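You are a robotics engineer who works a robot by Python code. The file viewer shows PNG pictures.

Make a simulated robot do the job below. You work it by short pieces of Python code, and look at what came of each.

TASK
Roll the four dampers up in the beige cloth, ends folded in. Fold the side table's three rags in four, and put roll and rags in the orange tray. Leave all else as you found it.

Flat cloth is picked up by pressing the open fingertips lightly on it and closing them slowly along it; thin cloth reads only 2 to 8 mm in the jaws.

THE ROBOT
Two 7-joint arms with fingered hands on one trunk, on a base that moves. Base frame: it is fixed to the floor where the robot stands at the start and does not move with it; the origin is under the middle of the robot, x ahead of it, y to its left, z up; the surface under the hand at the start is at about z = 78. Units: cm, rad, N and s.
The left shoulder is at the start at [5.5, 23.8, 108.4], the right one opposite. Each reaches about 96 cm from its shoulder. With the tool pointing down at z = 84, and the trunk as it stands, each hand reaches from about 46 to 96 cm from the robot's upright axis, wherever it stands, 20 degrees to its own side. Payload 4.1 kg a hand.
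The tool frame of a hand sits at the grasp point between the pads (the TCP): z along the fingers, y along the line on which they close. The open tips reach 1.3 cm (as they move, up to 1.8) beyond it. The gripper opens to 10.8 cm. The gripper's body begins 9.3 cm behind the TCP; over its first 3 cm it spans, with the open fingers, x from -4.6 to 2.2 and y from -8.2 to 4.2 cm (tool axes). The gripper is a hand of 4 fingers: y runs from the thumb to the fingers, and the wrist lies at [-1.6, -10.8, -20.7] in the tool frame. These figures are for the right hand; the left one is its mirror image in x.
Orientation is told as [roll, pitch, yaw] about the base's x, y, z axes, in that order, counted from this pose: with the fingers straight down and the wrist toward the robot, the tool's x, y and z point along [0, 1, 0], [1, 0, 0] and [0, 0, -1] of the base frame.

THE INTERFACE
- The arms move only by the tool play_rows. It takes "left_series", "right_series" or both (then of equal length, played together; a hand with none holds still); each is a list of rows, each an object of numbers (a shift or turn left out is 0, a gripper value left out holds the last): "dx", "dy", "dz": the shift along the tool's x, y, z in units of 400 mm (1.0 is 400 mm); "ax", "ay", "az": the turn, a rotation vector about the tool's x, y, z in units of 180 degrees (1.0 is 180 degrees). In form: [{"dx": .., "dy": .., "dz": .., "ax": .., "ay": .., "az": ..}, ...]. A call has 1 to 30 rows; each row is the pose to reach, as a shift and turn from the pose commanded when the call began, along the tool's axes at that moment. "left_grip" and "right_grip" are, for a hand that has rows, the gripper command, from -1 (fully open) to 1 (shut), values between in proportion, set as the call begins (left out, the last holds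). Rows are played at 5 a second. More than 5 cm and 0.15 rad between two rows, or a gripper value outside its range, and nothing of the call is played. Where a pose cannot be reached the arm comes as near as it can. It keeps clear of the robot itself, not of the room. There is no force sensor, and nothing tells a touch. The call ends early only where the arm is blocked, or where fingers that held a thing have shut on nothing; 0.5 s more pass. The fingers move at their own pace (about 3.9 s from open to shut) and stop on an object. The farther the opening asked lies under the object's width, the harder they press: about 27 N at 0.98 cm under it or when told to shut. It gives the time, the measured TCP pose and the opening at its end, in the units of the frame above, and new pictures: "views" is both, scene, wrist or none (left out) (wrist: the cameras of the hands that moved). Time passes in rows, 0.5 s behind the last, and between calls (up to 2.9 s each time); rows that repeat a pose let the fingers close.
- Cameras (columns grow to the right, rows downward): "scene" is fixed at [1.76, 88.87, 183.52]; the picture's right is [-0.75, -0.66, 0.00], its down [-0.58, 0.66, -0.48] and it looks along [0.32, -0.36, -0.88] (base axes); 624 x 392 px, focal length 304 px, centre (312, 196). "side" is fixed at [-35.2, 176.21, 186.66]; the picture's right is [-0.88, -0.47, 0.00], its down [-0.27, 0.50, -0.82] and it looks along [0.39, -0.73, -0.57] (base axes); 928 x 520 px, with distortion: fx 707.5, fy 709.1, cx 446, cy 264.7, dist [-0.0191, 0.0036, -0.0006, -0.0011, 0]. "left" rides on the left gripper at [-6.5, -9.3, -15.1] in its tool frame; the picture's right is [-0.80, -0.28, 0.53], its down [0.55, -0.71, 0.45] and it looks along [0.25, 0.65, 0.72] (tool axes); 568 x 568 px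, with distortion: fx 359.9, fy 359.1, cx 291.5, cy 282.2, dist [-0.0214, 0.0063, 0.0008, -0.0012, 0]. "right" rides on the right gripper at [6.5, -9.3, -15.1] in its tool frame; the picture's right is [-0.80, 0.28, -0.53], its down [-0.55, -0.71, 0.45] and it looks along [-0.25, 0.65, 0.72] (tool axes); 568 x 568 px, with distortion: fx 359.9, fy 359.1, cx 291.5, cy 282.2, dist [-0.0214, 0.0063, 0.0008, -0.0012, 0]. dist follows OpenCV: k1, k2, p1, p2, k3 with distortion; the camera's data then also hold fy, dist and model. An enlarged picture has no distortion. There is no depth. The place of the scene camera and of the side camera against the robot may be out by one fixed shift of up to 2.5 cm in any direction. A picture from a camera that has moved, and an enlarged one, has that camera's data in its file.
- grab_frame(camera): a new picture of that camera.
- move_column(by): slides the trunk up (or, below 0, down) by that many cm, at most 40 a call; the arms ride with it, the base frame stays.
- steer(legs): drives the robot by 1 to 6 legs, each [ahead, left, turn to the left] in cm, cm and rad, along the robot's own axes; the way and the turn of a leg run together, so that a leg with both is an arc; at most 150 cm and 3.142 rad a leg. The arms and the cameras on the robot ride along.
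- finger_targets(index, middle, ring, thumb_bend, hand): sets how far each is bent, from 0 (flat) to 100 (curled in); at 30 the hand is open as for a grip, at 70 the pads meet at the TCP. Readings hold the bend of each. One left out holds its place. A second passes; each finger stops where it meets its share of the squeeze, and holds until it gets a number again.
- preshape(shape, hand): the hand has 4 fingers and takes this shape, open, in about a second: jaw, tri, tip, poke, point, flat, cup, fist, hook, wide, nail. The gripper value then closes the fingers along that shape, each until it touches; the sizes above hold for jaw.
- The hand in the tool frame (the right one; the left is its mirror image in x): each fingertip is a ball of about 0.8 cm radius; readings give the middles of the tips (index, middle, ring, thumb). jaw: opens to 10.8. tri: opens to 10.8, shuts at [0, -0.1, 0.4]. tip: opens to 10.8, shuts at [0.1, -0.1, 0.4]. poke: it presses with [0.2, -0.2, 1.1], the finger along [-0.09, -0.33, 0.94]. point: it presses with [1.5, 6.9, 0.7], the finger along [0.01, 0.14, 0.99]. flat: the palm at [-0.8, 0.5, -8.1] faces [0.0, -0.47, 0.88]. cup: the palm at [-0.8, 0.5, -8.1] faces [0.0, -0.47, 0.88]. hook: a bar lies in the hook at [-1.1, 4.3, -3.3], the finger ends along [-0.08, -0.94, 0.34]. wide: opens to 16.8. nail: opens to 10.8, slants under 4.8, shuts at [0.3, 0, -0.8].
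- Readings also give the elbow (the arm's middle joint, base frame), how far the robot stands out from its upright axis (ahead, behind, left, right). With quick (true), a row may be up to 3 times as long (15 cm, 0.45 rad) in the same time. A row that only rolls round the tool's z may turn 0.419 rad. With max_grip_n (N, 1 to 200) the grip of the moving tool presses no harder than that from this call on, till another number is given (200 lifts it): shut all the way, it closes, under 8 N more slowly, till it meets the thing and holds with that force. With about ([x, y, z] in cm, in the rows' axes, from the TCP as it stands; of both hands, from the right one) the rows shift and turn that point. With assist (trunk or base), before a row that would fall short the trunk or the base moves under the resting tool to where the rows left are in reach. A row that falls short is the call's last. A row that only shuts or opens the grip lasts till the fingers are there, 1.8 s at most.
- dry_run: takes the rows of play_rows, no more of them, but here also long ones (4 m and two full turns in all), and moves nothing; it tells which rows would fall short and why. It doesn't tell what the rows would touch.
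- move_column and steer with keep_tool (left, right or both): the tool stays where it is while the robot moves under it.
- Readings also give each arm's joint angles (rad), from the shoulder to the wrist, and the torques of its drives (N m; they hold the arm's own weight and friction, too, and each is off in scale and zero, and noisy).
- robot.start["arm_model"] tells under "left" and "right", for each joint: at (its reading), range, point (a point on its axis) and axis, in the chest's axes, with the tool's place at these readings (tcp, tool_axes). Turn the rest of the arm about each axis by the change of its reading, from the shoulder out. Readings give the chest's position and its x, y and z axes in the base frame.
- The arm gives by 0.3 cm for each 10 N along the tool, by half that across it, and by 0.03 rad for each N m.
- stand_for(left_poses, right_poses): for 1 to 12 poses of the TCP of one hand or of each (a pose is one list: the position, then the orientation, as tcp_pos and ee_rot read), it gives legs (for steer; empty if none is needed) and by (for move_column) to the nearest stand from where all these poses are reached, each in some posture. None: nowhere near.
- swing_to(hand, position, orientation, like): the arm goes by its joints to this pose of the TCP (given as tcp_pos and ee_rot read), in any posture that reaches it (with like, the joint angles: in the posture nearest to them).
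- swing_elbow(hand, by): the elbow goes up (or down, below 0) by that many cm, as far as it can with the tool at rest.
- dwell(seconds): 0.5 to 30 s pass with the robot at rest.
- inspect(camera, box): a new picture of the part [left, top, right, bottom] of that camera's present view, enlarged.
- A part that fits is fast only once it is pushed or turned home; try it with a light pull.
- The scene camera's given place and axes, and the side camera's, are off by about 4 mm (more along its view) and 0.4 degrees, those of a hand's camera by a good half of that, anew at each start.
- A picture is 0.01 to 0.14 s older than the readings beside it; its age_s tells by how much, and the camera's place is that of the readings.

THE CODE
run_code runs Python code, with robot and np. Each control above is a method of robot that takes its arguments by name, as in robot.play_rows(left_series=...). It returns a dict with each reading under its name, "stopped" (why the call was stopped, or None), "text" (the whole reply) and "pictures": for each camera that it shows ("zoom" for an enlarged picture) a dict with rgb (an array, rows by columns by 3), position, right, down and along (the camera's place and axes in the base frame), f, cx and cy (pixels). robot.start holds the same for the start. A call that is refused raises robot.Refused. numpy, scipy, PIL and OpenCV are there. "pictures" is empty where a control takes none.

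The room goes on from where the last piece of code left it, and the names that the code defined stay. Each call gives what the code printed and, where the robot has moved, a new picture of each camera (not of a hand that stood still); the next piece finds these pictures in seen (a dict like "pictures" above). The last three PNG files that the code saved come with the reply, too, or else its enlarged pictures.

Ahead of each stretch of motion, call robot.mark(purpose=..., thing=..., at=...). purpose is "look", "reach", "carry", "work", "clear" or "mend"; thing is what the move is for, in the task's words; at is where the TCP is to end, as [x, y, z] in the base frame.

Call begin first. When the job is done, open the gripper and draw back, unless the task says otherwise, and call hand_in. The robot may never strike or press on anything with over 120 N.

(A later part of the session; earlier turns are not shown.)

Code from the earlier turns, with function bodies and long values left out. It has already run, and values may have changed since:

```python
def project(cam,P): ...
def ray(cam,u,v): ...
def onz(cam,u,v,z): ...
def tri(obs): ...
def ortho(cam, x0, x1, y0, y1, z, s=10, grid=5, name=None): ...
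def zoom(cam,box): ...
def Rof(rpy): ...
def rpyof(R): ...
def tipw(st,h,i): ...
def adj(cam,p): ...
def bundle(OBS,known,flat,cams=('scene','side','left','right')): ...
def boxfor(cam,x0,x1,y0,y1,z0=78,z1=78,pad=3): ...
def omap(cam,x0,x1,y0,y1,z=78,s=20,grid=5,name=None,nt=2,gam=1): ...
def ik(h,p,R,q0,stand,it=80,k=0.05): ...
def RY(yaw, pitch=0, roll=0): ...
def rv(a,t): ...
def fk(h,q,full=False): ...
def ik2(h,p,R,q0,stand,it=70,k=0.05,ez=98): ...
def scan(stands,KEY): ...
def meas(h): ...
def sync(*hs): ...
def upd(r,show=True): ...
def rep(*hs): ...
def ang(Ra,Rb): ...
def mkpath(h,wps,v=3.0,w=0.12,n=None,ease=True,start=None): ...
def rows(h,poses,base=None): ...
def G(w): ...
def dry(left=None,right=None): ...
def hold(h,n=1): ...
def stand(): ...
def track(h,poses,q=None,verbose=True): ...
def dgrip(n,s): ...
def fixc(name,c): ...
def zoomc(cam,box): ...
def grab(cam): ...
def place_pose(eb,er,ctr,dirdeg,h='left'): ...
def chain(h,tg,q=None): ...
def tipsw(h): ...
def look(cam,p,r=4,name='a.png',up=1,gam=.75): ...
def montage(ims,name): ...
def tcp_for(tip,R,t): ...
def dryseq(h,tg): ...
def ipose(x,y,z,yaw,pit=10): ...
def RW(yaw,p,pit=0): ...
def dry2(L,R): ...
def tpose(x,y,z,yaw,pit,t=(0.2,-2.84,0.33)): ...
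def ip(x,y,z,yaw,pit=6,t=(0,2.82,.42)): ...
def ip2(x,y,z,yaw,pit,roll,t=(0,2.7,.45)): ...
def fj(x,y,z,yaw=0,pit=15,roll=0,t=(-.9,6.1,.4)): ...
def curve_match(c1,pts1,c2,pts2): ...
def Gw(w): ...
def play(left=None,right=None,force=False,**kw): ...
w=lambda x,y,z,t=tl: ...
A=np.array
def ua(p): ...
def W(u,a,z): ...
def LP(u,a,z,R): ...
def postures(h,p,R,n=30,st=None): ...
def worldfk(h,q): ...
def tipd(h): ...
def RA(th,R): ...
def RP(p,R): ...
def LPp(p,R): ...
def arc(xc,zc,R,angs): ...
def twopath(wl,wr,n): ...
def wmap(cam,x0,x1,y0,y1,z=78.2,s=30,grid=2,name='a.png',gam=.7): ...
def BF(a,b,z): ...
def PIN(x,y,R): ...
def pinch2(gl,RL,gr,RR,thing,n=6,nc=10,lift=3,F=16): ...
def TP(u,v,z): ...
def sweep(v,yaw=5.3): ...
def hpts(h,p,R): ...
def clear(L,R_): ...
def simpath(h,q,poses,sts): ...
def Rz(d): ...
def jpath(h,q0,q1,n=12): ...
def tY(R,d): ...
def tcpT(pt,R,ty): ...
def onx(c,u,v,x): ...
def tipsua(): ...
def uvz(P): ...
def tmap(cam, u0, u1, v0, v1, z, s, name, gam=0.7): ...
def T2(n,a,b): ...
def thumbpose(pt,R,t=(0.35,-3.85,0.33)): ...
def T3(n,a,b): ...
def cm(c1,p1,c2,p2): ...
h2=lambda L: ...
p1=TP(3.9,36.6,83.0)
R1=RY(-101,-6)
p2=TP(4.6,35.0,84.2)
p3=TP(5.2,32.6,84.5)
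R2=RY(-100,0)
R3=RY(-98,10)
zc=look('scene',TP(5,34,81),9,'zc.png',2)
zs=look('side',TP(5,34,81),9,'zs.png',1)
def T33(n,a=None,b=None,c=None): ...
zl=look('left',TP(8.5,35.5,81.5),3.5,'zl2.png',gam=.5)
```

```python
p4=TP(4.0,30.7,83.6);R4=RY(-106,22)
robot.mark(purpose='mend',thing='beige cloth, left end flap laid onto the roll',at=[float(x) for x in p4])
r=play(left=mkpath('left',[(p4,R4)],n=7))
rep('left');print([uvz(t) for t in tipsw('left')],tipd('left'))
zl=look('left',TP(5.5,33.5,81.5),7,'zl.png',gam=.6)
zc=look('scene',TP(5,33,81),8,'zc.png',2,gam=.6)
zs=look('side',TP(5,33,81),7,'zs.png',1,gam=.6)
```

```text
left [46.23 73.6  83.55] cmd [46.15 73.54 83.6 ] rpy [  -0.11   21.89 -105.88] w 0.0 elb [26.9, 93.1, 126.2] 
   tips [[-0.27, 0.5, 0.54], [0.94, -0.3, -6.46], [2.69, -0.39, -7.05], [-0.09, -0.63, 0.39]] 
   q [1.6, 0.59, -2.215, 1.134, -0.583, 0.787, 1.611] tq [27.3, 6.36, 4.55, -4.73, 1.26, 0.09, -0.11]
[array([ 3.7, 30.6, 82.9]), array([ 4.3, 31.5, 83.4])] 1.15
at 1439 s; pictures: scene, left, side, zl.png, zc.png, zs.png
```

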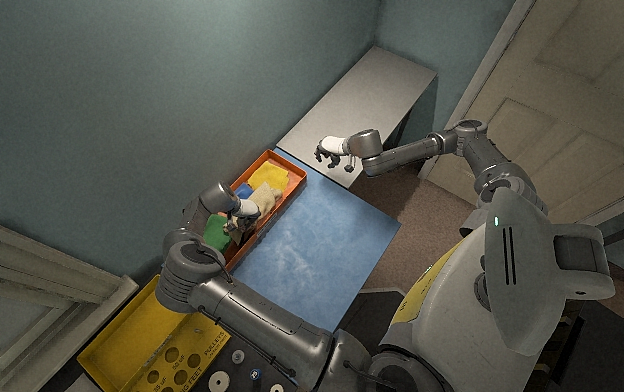

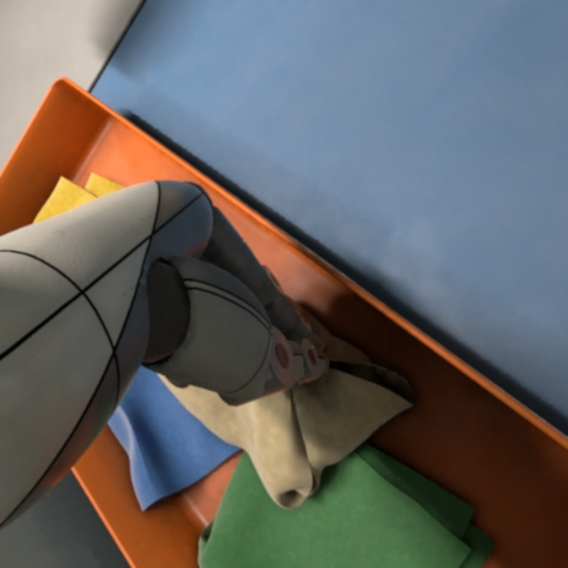

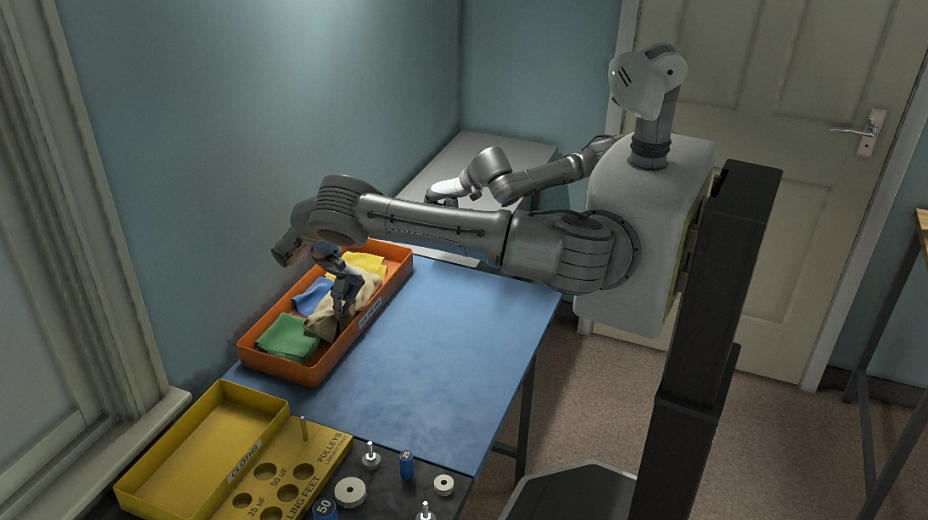

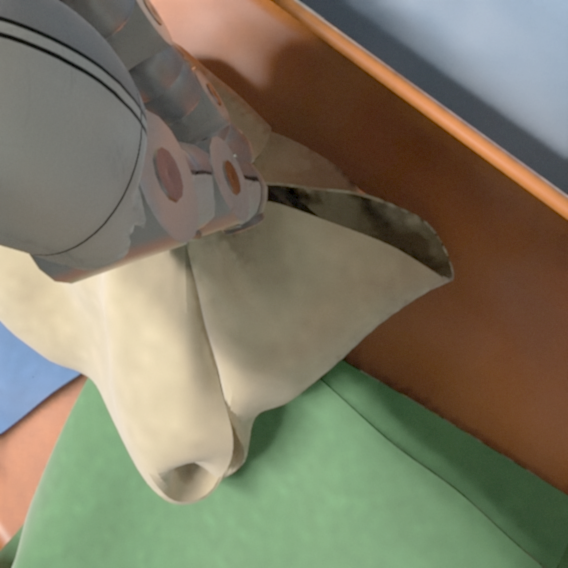

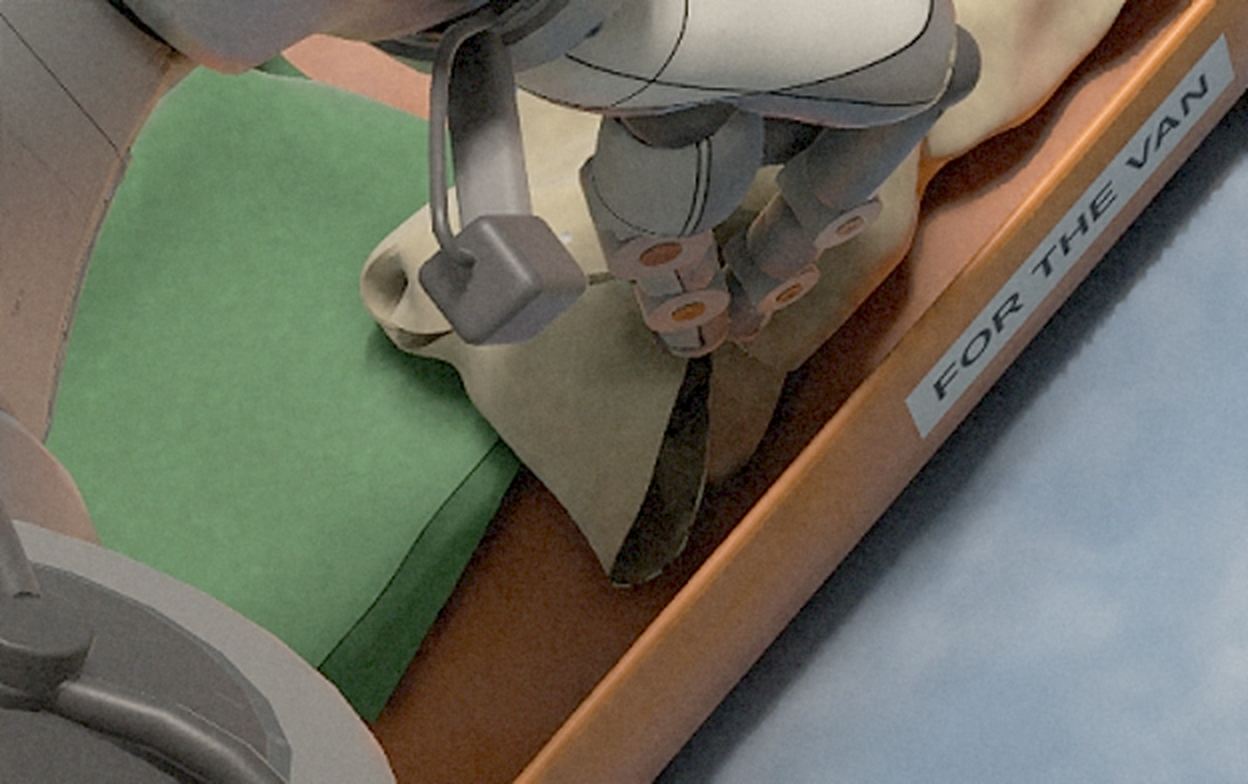

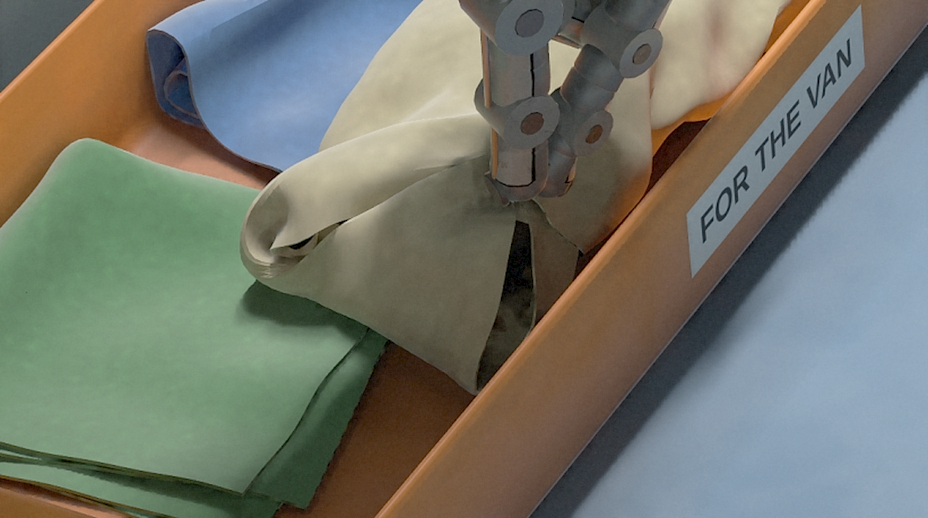

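```python
p5=TP(2.9,30.4,83.0);R5=RY(-102,24)
robot.mark(purpose='mend',thing='beige cloth, left end flap laid onto the roll',at=[float(x) for x in p5])
r=play(left=mkpath('left',[(p5,R5)],n=5))
rep('left');print([uvz(t) for t in tipsw('left')],tipd('left'))
zl=look('left',TP(5.0,33.5,81.5),7,'zl.png',gam=.6)
zc=look('scene',TP(5,33,81),8,'zc.png',2,gam=.6)
zs=look('side',TP(5,33,81),7,'zs.png',1,gam=.6)
```

```text
left [45.1  73.29 82.92] cmd [45.08 73.14 83.  ] rpy [   0.11   23.78 -101.99] w 0.0 elb [27.0, 92.4, 127.0] 
   tips [[-0.27, 0.5, 0.54], [0.94, -0.3, -6.46], [2.69, -0.39, -7.05], [-0.09, -0.63, 0.39]] 
   q [1.627, 0.576, -2.258, 1.189, -0.604, 0.719, 1.726] tq [26.17, 6.17, 4.34, -4.4, 1.06, 0.0, -0.01]
[array([ 2.6, 30.4, 82.2]), array([ 3.1, 31.3, 82.8])] 1.15
at 1441 s; pictures: scene, left, side, zl.png, zc.png, zs.png
```

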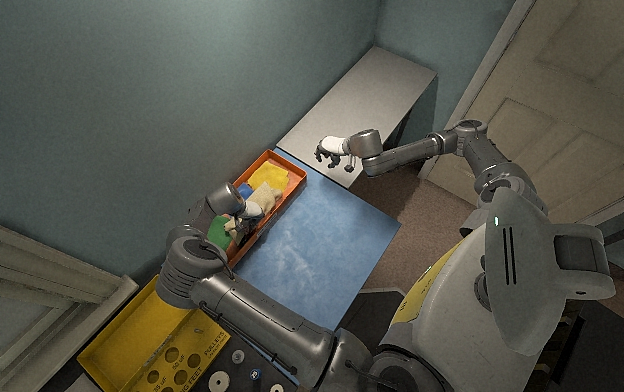

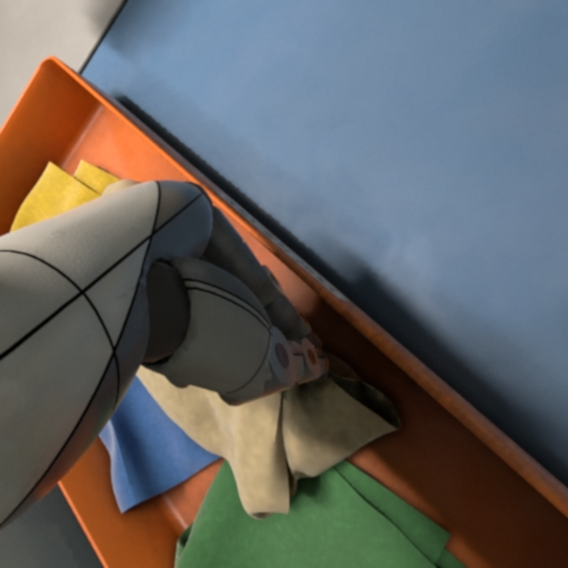

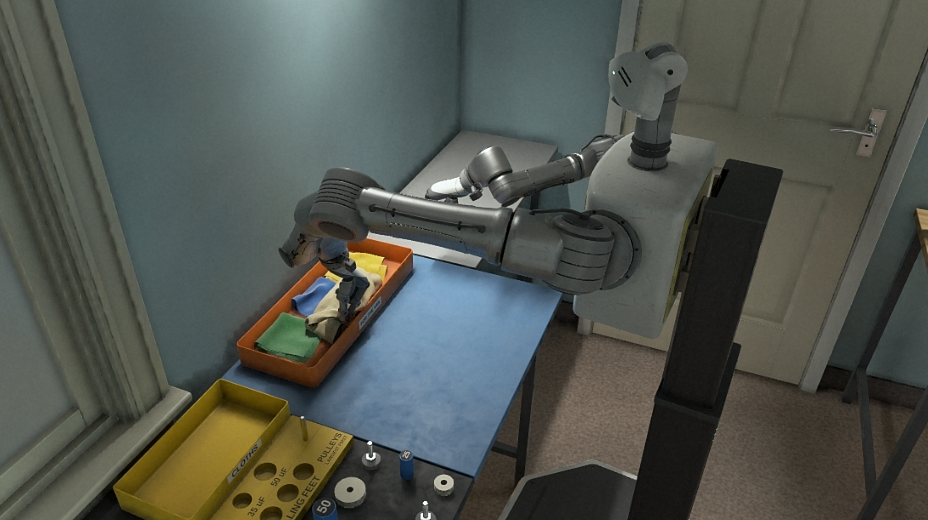

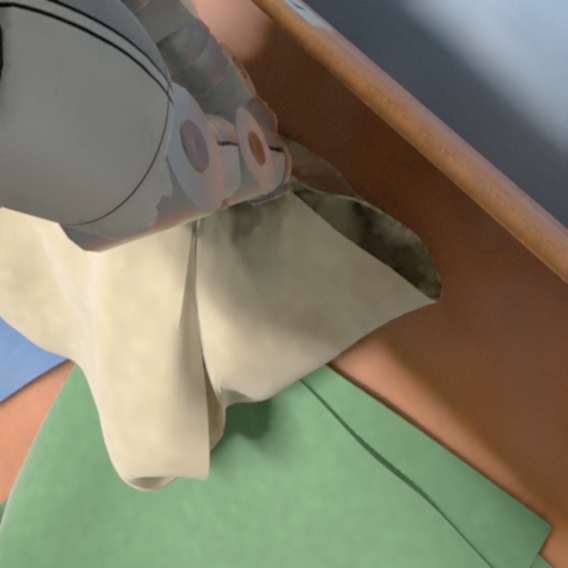

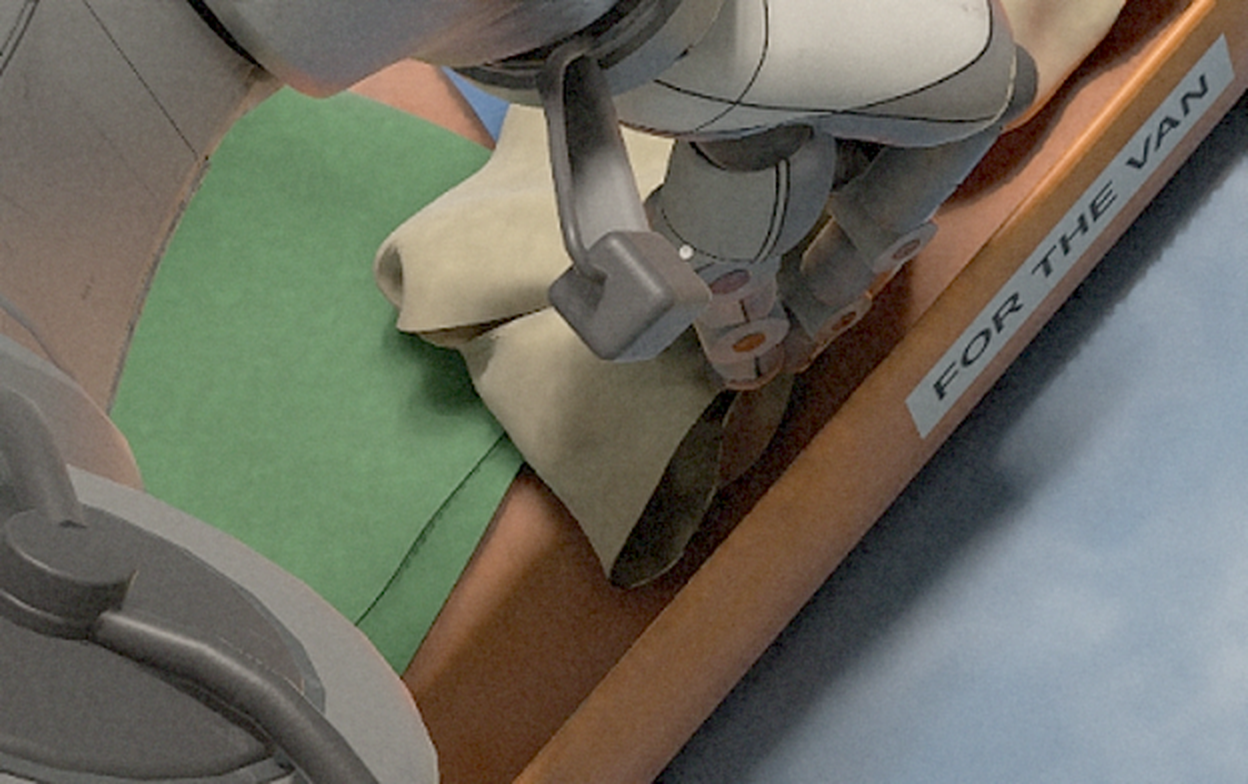

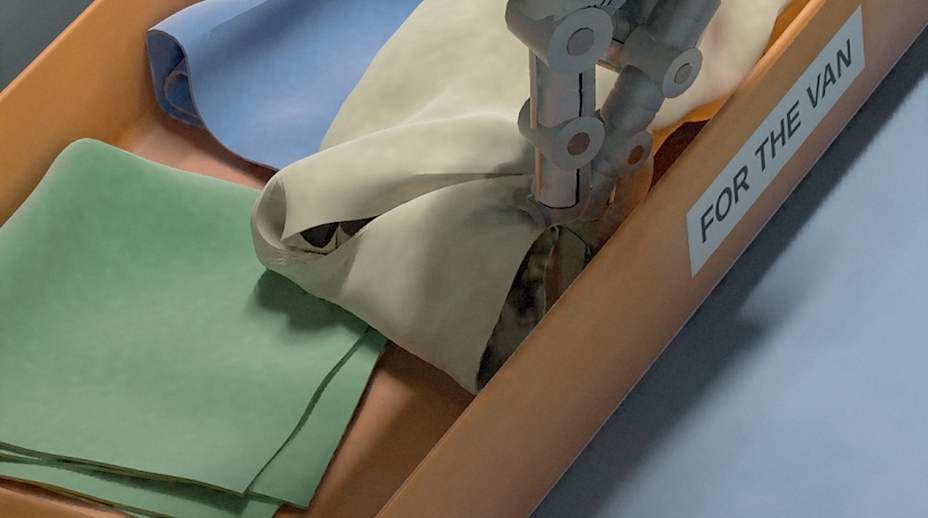

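```python
p6=TP(3.5,29.0,83.3);R6=RY(-100,28)
robot.mark(purpose='mend',thing='beige cloth, left end flap laid onto the roll',at=[float(x) for x in p6])
r=play(left=mkpath('left',[(p6,R6)],n=5))
rep('left');print([uvz(t) for t in tipsw('left')],tipd('left'))
zl=look('left',TP(5.0,32.5,81.5),7,'zl.png',gam=.6)
zc=look('scene',TP(5,33,81),8,'zc.png',2,gam=.6)
zs=look('side',TP(5,33,81),7,'zs.png',1,gam=.6)
```

```text
left [45.8  71.93 83.27] cmd [45.81 71.8  83.3 ] rpy [ -0.17  28.07 -99.92] w 0.0 elb [27.4, 89.9, 126.9] 
   tips [[-0.27, 0.5, 0.54], [0.94, -0.3, -6.46], [2.69, -0.39, -7.05], [-0.09, -0.63, 0.39]] 
   q [1.644, 0.513, -2.251, 1.129, -0.681, 0.768, 1.861] tq [26.36, 6.54, 4.76, -4.4, 1.01, -0.2, -0.09]
[array([ 3.2, 29. , 82.6]), array([ 3.6, 29.9, 83.2])] 1.15
at 1443 s; pictures: scene, left, side, zl.png, zc.png, zs.png
```

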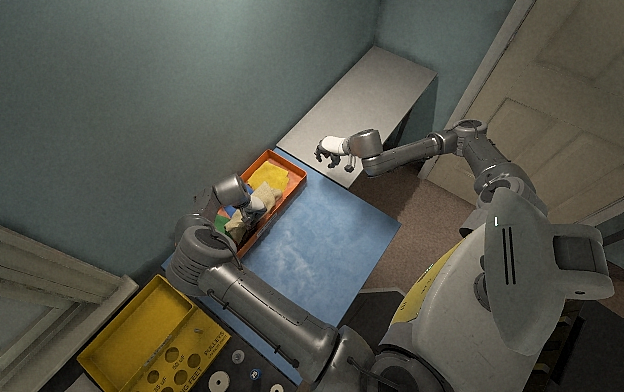

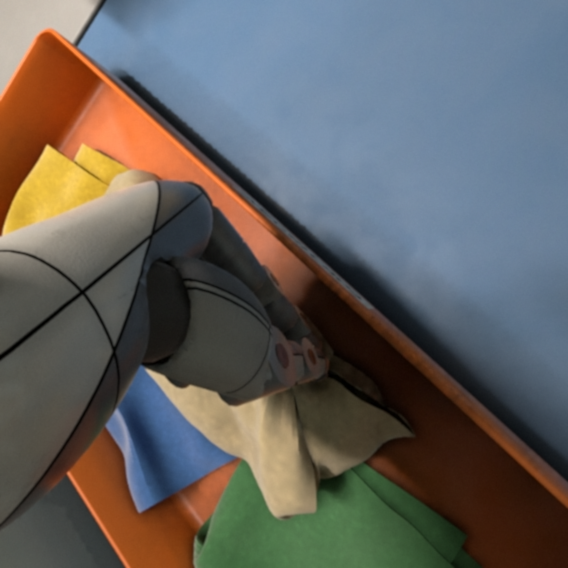

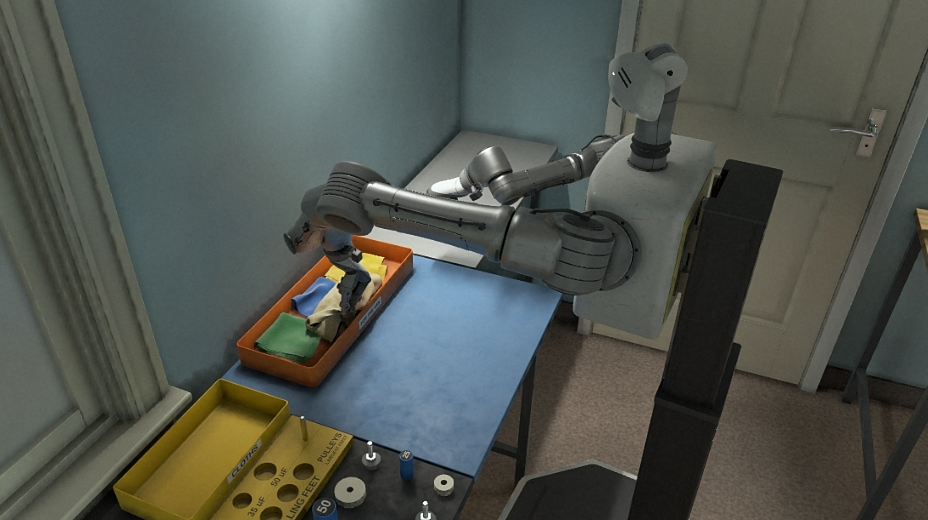

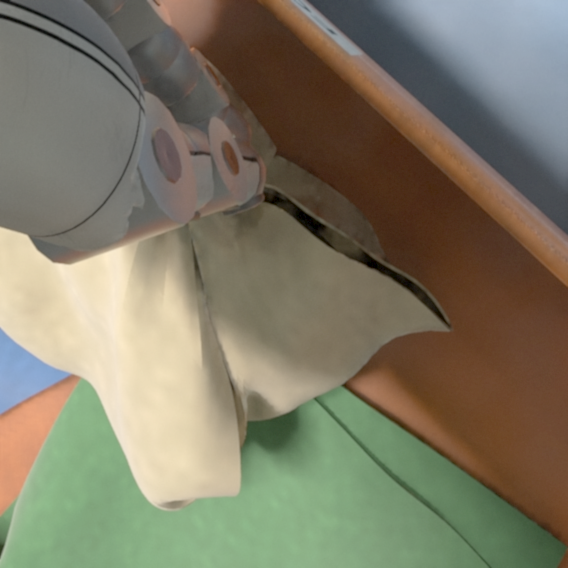

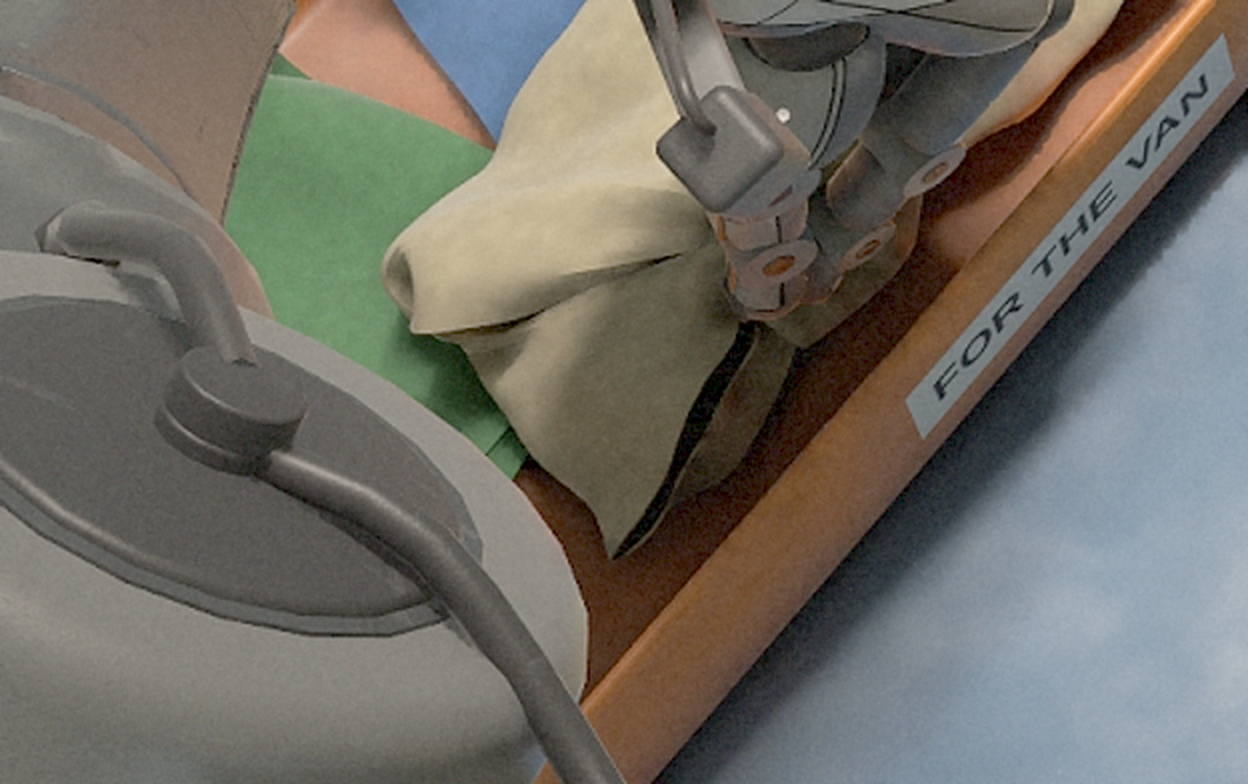

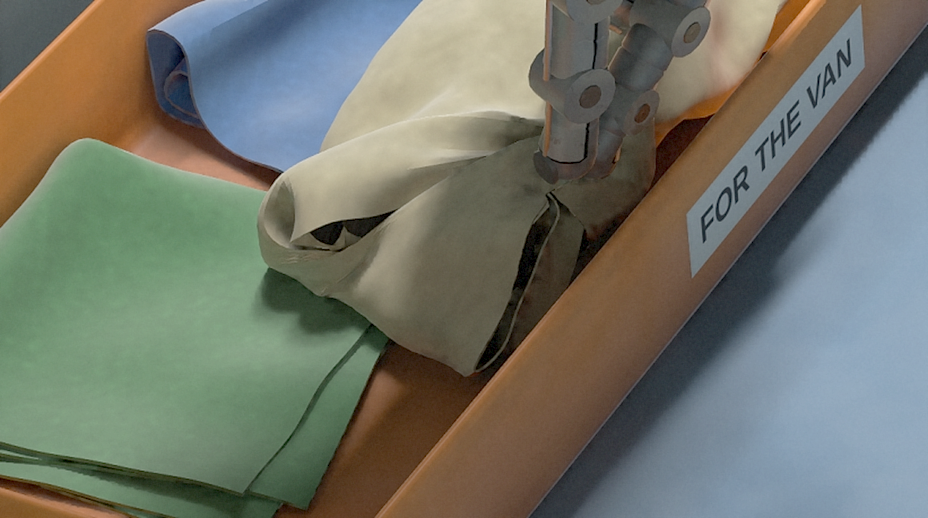

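```python
R7=RY(-98,14)
p7=thumbpose(TP(3.7,29.8,82.9),R7,t=(0.15,-1.6,0.37))[0]
p8=p7+A([0.3,-0.5,5.0])
robot.mark(purpose='clear',thing='beige cloth, left end flap',at=[float(x) for x in p8])
r=play(left=mkpath('left',[(p7,R7)],n=5),lw=1.6)
print([uvz(t) for t in tipsw('left')],tipd('left'))
r=play(left=mkpath('left',[(p8,RY(-96,12))],n=7))
rep('left');print([uvz(t) for t in tipsw('left')],tipd('left'))
zl=look('left',TP(5.0,32.5,81.5),7,'zl.png',gam=.6)
zc=look('scene',TP(5,33,81),8,'zc.png',2,gam=.6)
zs=look('side',TP(5,33,81),7,'zs.png',1,gam=.6)
```

```text
[array([ 2.9, 27.8, 82.4]), array([ 3.3, 29.1, 82.9])] 1.48
left [45.89 70.63 87.82] cmd [45.85 70.51 87.87] rpy [  0.17  12.2  -95.91] w 1.35 elb [25.9, 96.5, 126.8] 
   tips [[-0.12, 1.5, 0.49], [0.9, -0.38, -5.09], [2.77, -0.71, -6.03], [-0.01, -1.71, 0.3]] 
   q [1.581, 0.691, -2.063, 1.218, -0.569, 0.757, 1.742] tq [26.58, 7.08, 5.87, -3.46, 1.27, -0.01, -0.04]
[array([ 3.1, 26.5, 87. ]), array([ 3.8, 29.5, 87.9])] 3.22
at 1446 s; pictures: scene, left, side, zl.png, zc.png, zs.png
```

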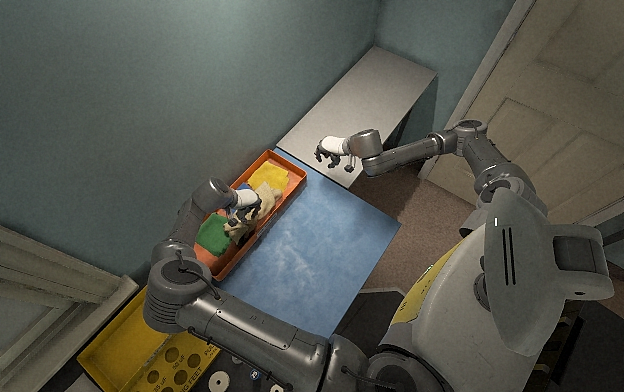

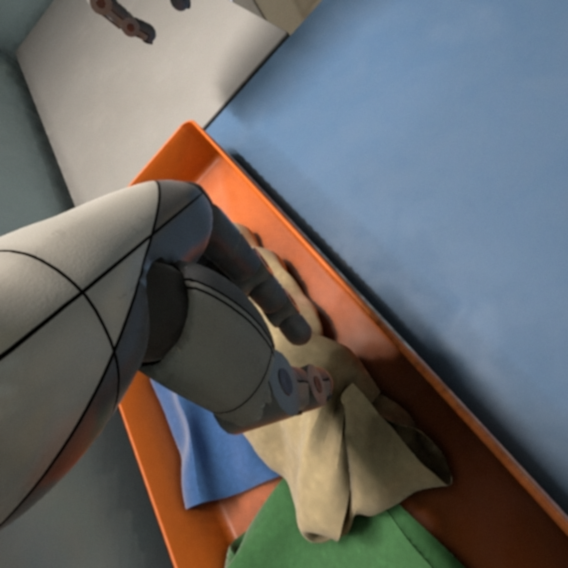

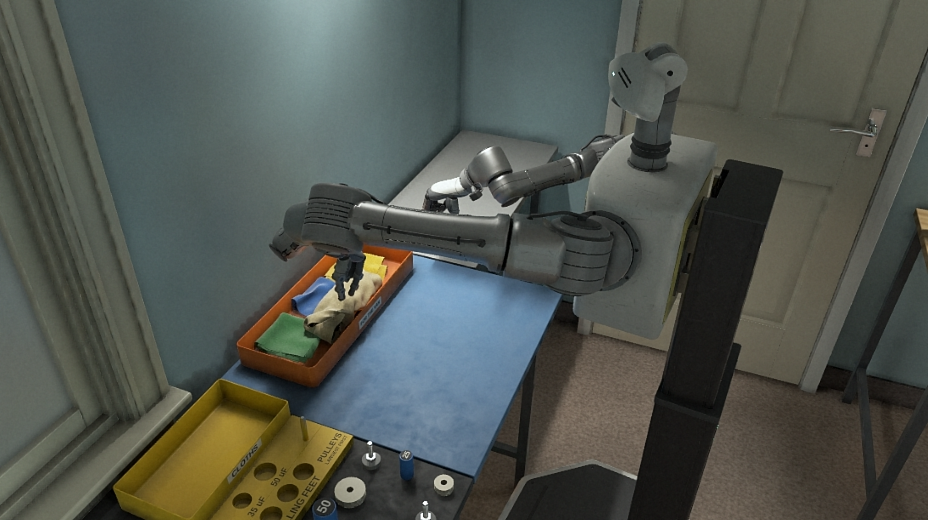

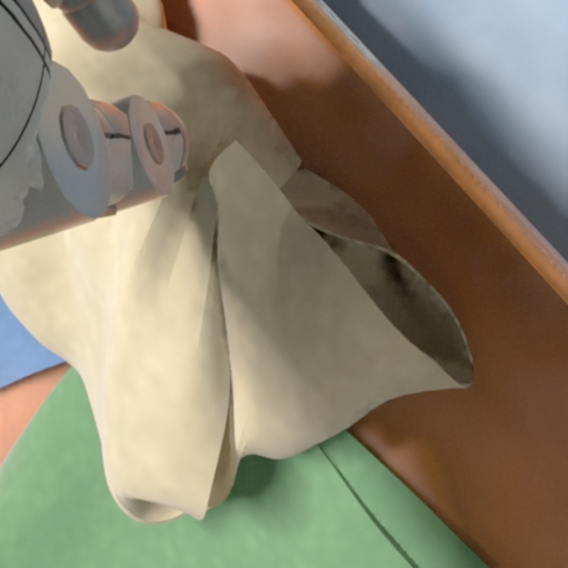

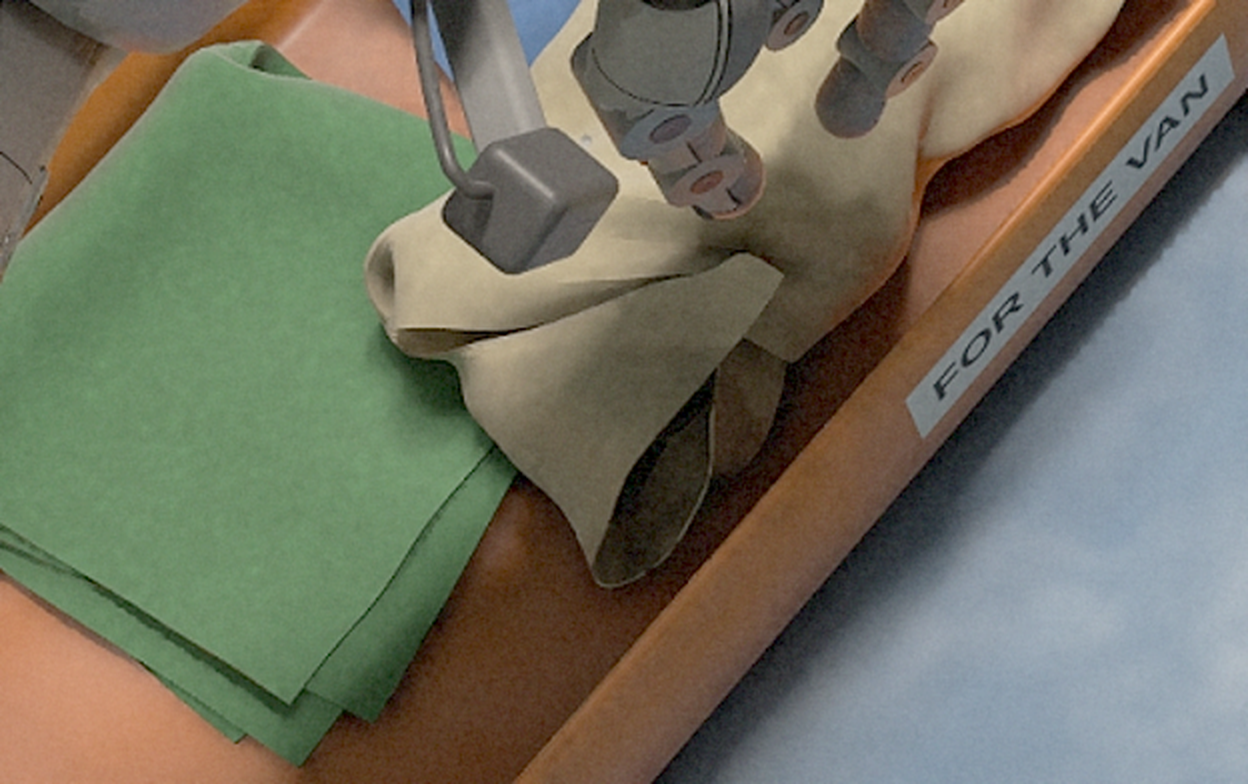

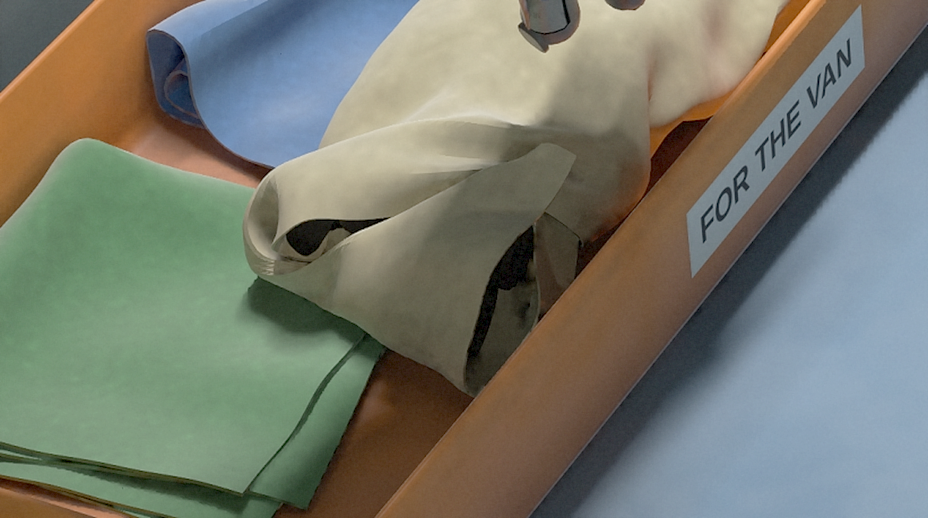

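```python
zl=look('left',TP(5.5,33.5,81.3),5.5,'zl.png',gam=.5)
zc=look('scene',TP(5.5,33.5,81.3),5,'zc.png',2,gam=.5)
zs=look('side',TP(5.5,33.5,81.3),4.5,'zs.png',1,gam=.45)
```

```text
at 1446 s; pictures: zl.png, zc.png, zs.png
```

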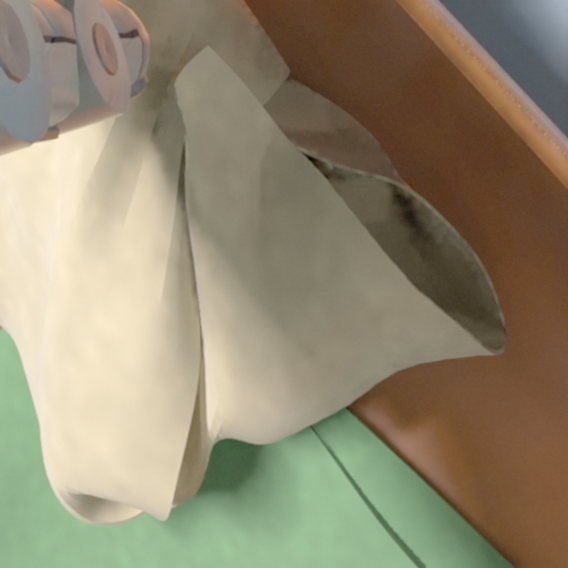

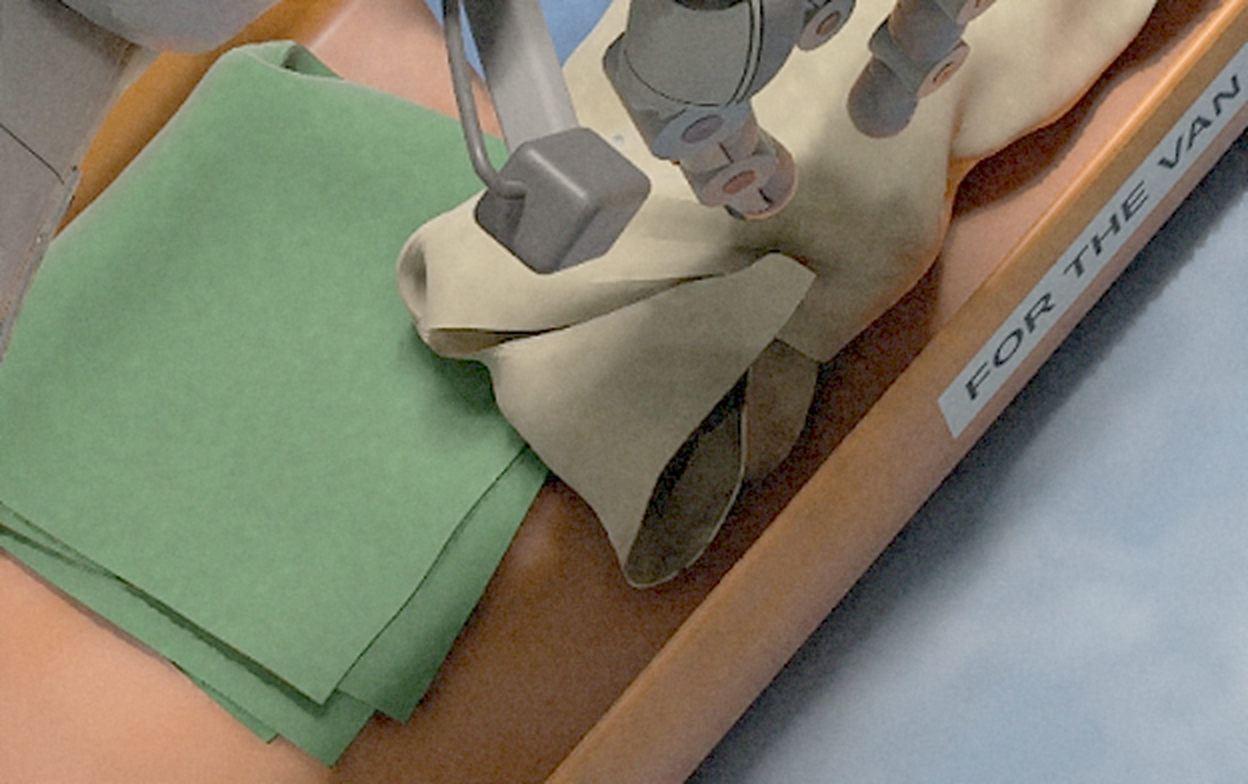

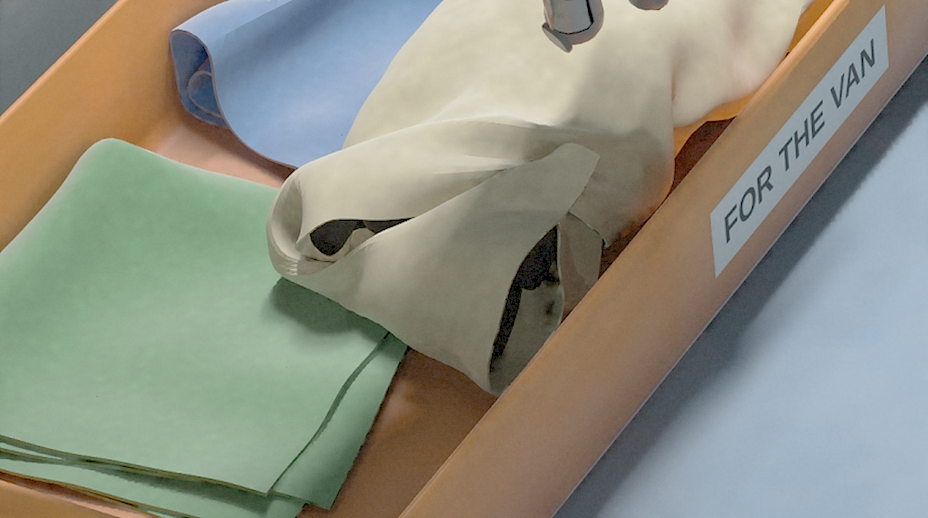

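```python
T33('tip',(208,45),(814,274),(600,156))
T33('ear',(497,353),(640,585),(497,396))
T33('outer far tip',(166,519),(421,328),(298,245))
print('flap near edge')
cm(zl,[(265,105),(300,150),(340,197),(380,245),(420,290),(460,325),(490,350)],zs,[(600,156),(585,188),(567,213),(545,235),(525,258),(510,288),(501,320),(493,355),(489,378),(494,395)])
print('inner edge')
cm(zl,[(320,158),(360,170),(400,184),(440,213),(475,255),(498,305)],zs,[(556,222),(557,260),(563,292),(560,320),(545,350),(520,380)])
print('flap far edge')
cm(zl,[(185,140),(188,220),(198,300),(205,380),(215,435)],zs,[(570,143),(540,158),(500,174),(460,194),(415,217),(375,236),(345,256),(320,270)])
print('outer edge')
cm(zl,[(198,370),(188,430),(176,490)],zs,[(415,217),(380,220),(340,219),(315,228),(298,245)])
```

```text
tip [ 3.5 29.3 82.8] [0.11 0.12 0.01]
ear [ 3.2 36.5 79.4] [0.25 0.14 0.13]
outer far tip [10.1 35.2 81.7] [0.12 0.13 0.04]
flap near edge
    [ 3.3 31.  82.4] [0. 0.]
    [ 3.3 32.  82.4] [0.01 0.01]
    [ 3.2 33.1 82.6] [0.01 0.01]
    [ 3.2 34.1 82.7] [0.01 0.01]
    [ 3.2 35.  82.1] [0. 0.]
    [ 3.4 35.9 80.7] [0. 0.]
    [ 3.3 36.5 80.3] [0.04 0.04]
inner edge
    [ 3.4 32.2 81. ] [0. 0.]
    [ 3.  32.8 80.9] [0. 0.]
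    [ 2.5 33.5 81.1] [0.01 0.01]
    [ 2.  34.3 82.6] [0. 0.]
    [ 2.4 35.2 80. ] [0. 0.]
    [ 2.7 36.  79.8] [0.08 0.08]
flap far edge
    [ 4.9 30.6 83.1] [0.01 0.01]
    [ 5.9 31.7 82.8] [0.01 0.01]
    [ 6.7 32.9 82.6] [0. 0.]
    [ 7.6 34.  82.3] [0. 0.]
    [ 8.1 34.8 82.2] [0. 0.]
outer edge
    [ 7.5 33.8 82.4] [0. 0.]
    [ 8.3 34.4 82.7] [0. 0.]
    [ 9.  35.  82.8] [0. 0.]
at 1446 s; pictures: none, as the robot has not moved
```

```python
zs=look('side',TP(9,25,80),17,'zs.png',1,gam=.65)
zc=look('scene',TP(9,20,80),17,'zc.png',2,gam=.7)
zr=look('right',TP(7,12,81),9,'zr.png',1,gam=.7)
```

```text
at 1446 s; pictures: zs.png, zc.png, zr.png
```

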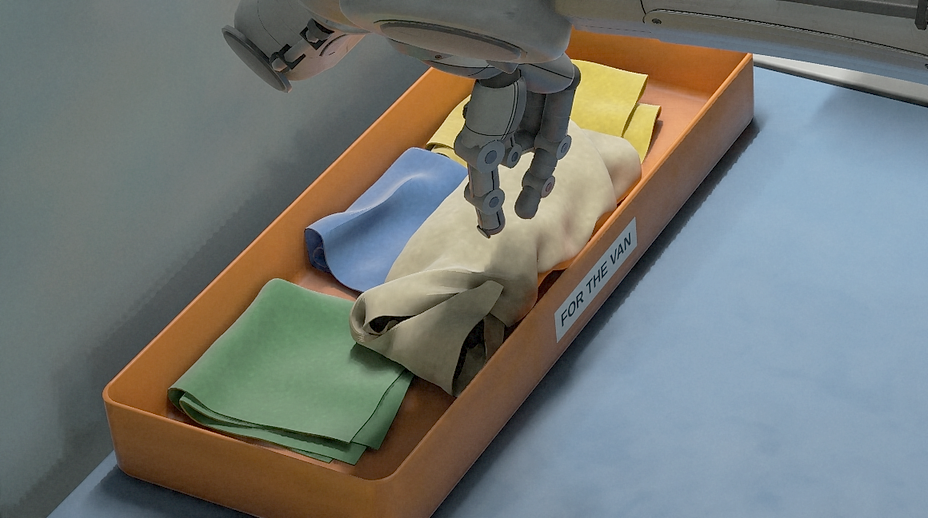

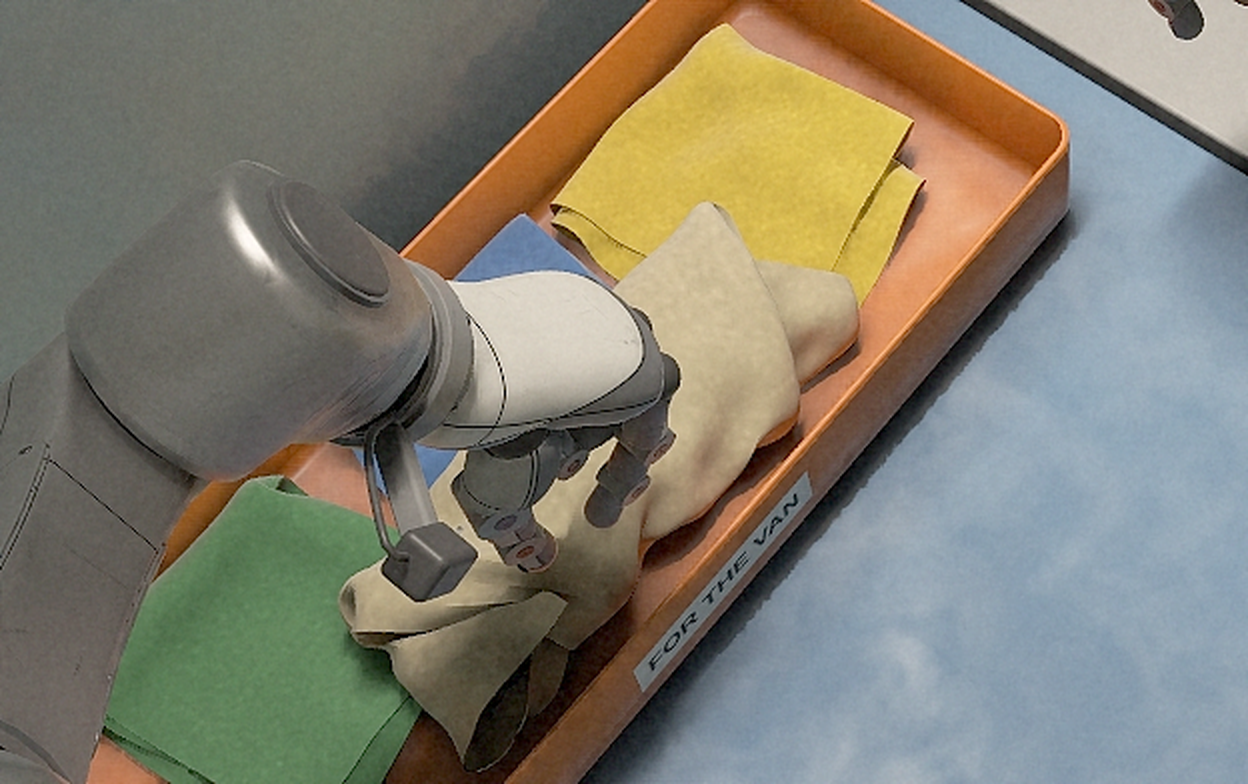

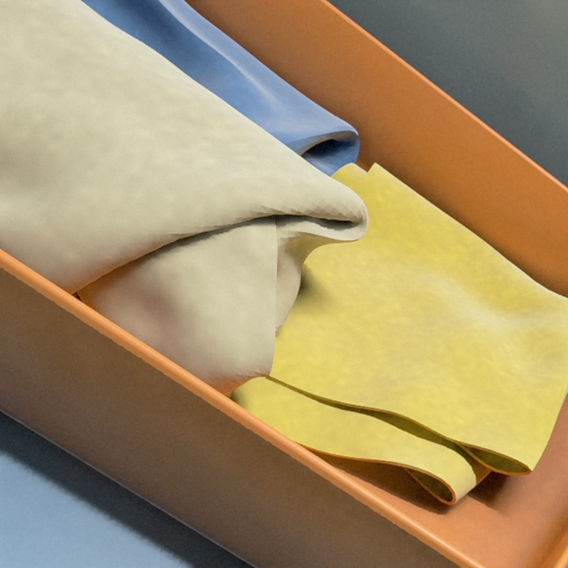

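```python
pl=A([33,80,99]);pr=A([32,38,98])
L=mkpath('left',[(A([44.5,72,93]),RY(-88,8)),(pl,RY(-45,0))],n=16)
Rr_=mkpath('right',[(pr,RY(8,-4))],n=16)
print(dry2(L,Rr_))
```

```text
every row is in reach
at 1446 s; pictures: scene, side
```

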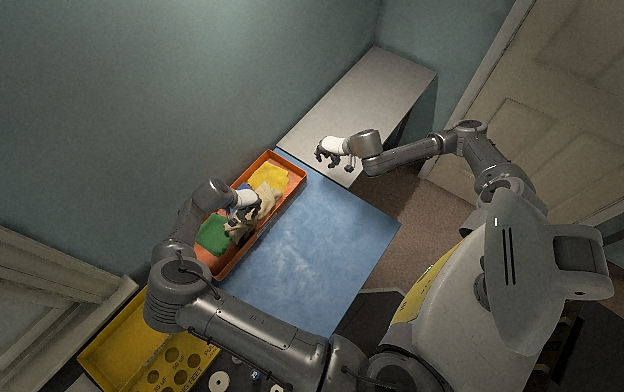

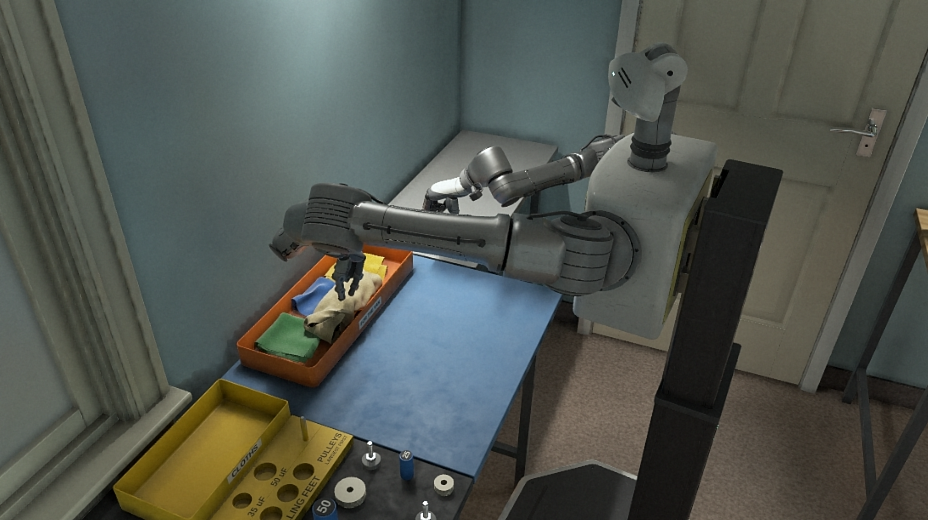

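```python
robot.mark(purpose='clear',thing='roll and rags in the orange tray',at=[float(x) for x in pl])
r=play(left=L,right=Rr_,left_grip=-1,right_grip=-1)
rep()
zs=look('side',TP(9,25,80),17,'zs.png',1,gam=.65)
zc=look('scene',TP(9,25,80),24,'zc.png',2,gam=.7)
zl=look('left',TP(7,30,81),13,'zl.png',1,gam=.65)
```

```text
left [33.11 80.31 99.01] cmd [33. 80. 99.] rpy [ -0.29  -0.17 -45.49] w 10.28 elb [13.3, 107.5, 144.5] 
   tips [[-0.01, 5.95, 0.4], [0.9, -0.38, -5.09], [2.77, -0.71, -6.03], [0.79, -6.12, 0.15]] 
   q [2.115, 1.148, -2.594, 2.046, -1.037, 0.009, 2.962] tq [17.53, 0.33, 5.01, -2.51, 0.66, -1.0, 0.03]
right [32.04 38.02 97.94] cmd [32. 38. 98.] rpy [ 0.17 -4.18  7.91] w 10.65 elb [3.8, 6.5, 107.0] 
   tips [[0.0, 6.01, 0.32], [-1.04, -0.35, -5.01], [-2.72, -0.87, -6.02], [-0.7, -6.03, 0.2]] 
   q [0.504, 1.07, -0.663, 2.52, 0.564, -1.508, 1.112] tq [13.49, 12.07, 9.35, 4.59, -1.4, 0.4, -0.29]
at 1451 s; pictures: scene, right, left, side, zs.png, zc.png, zl.png
```

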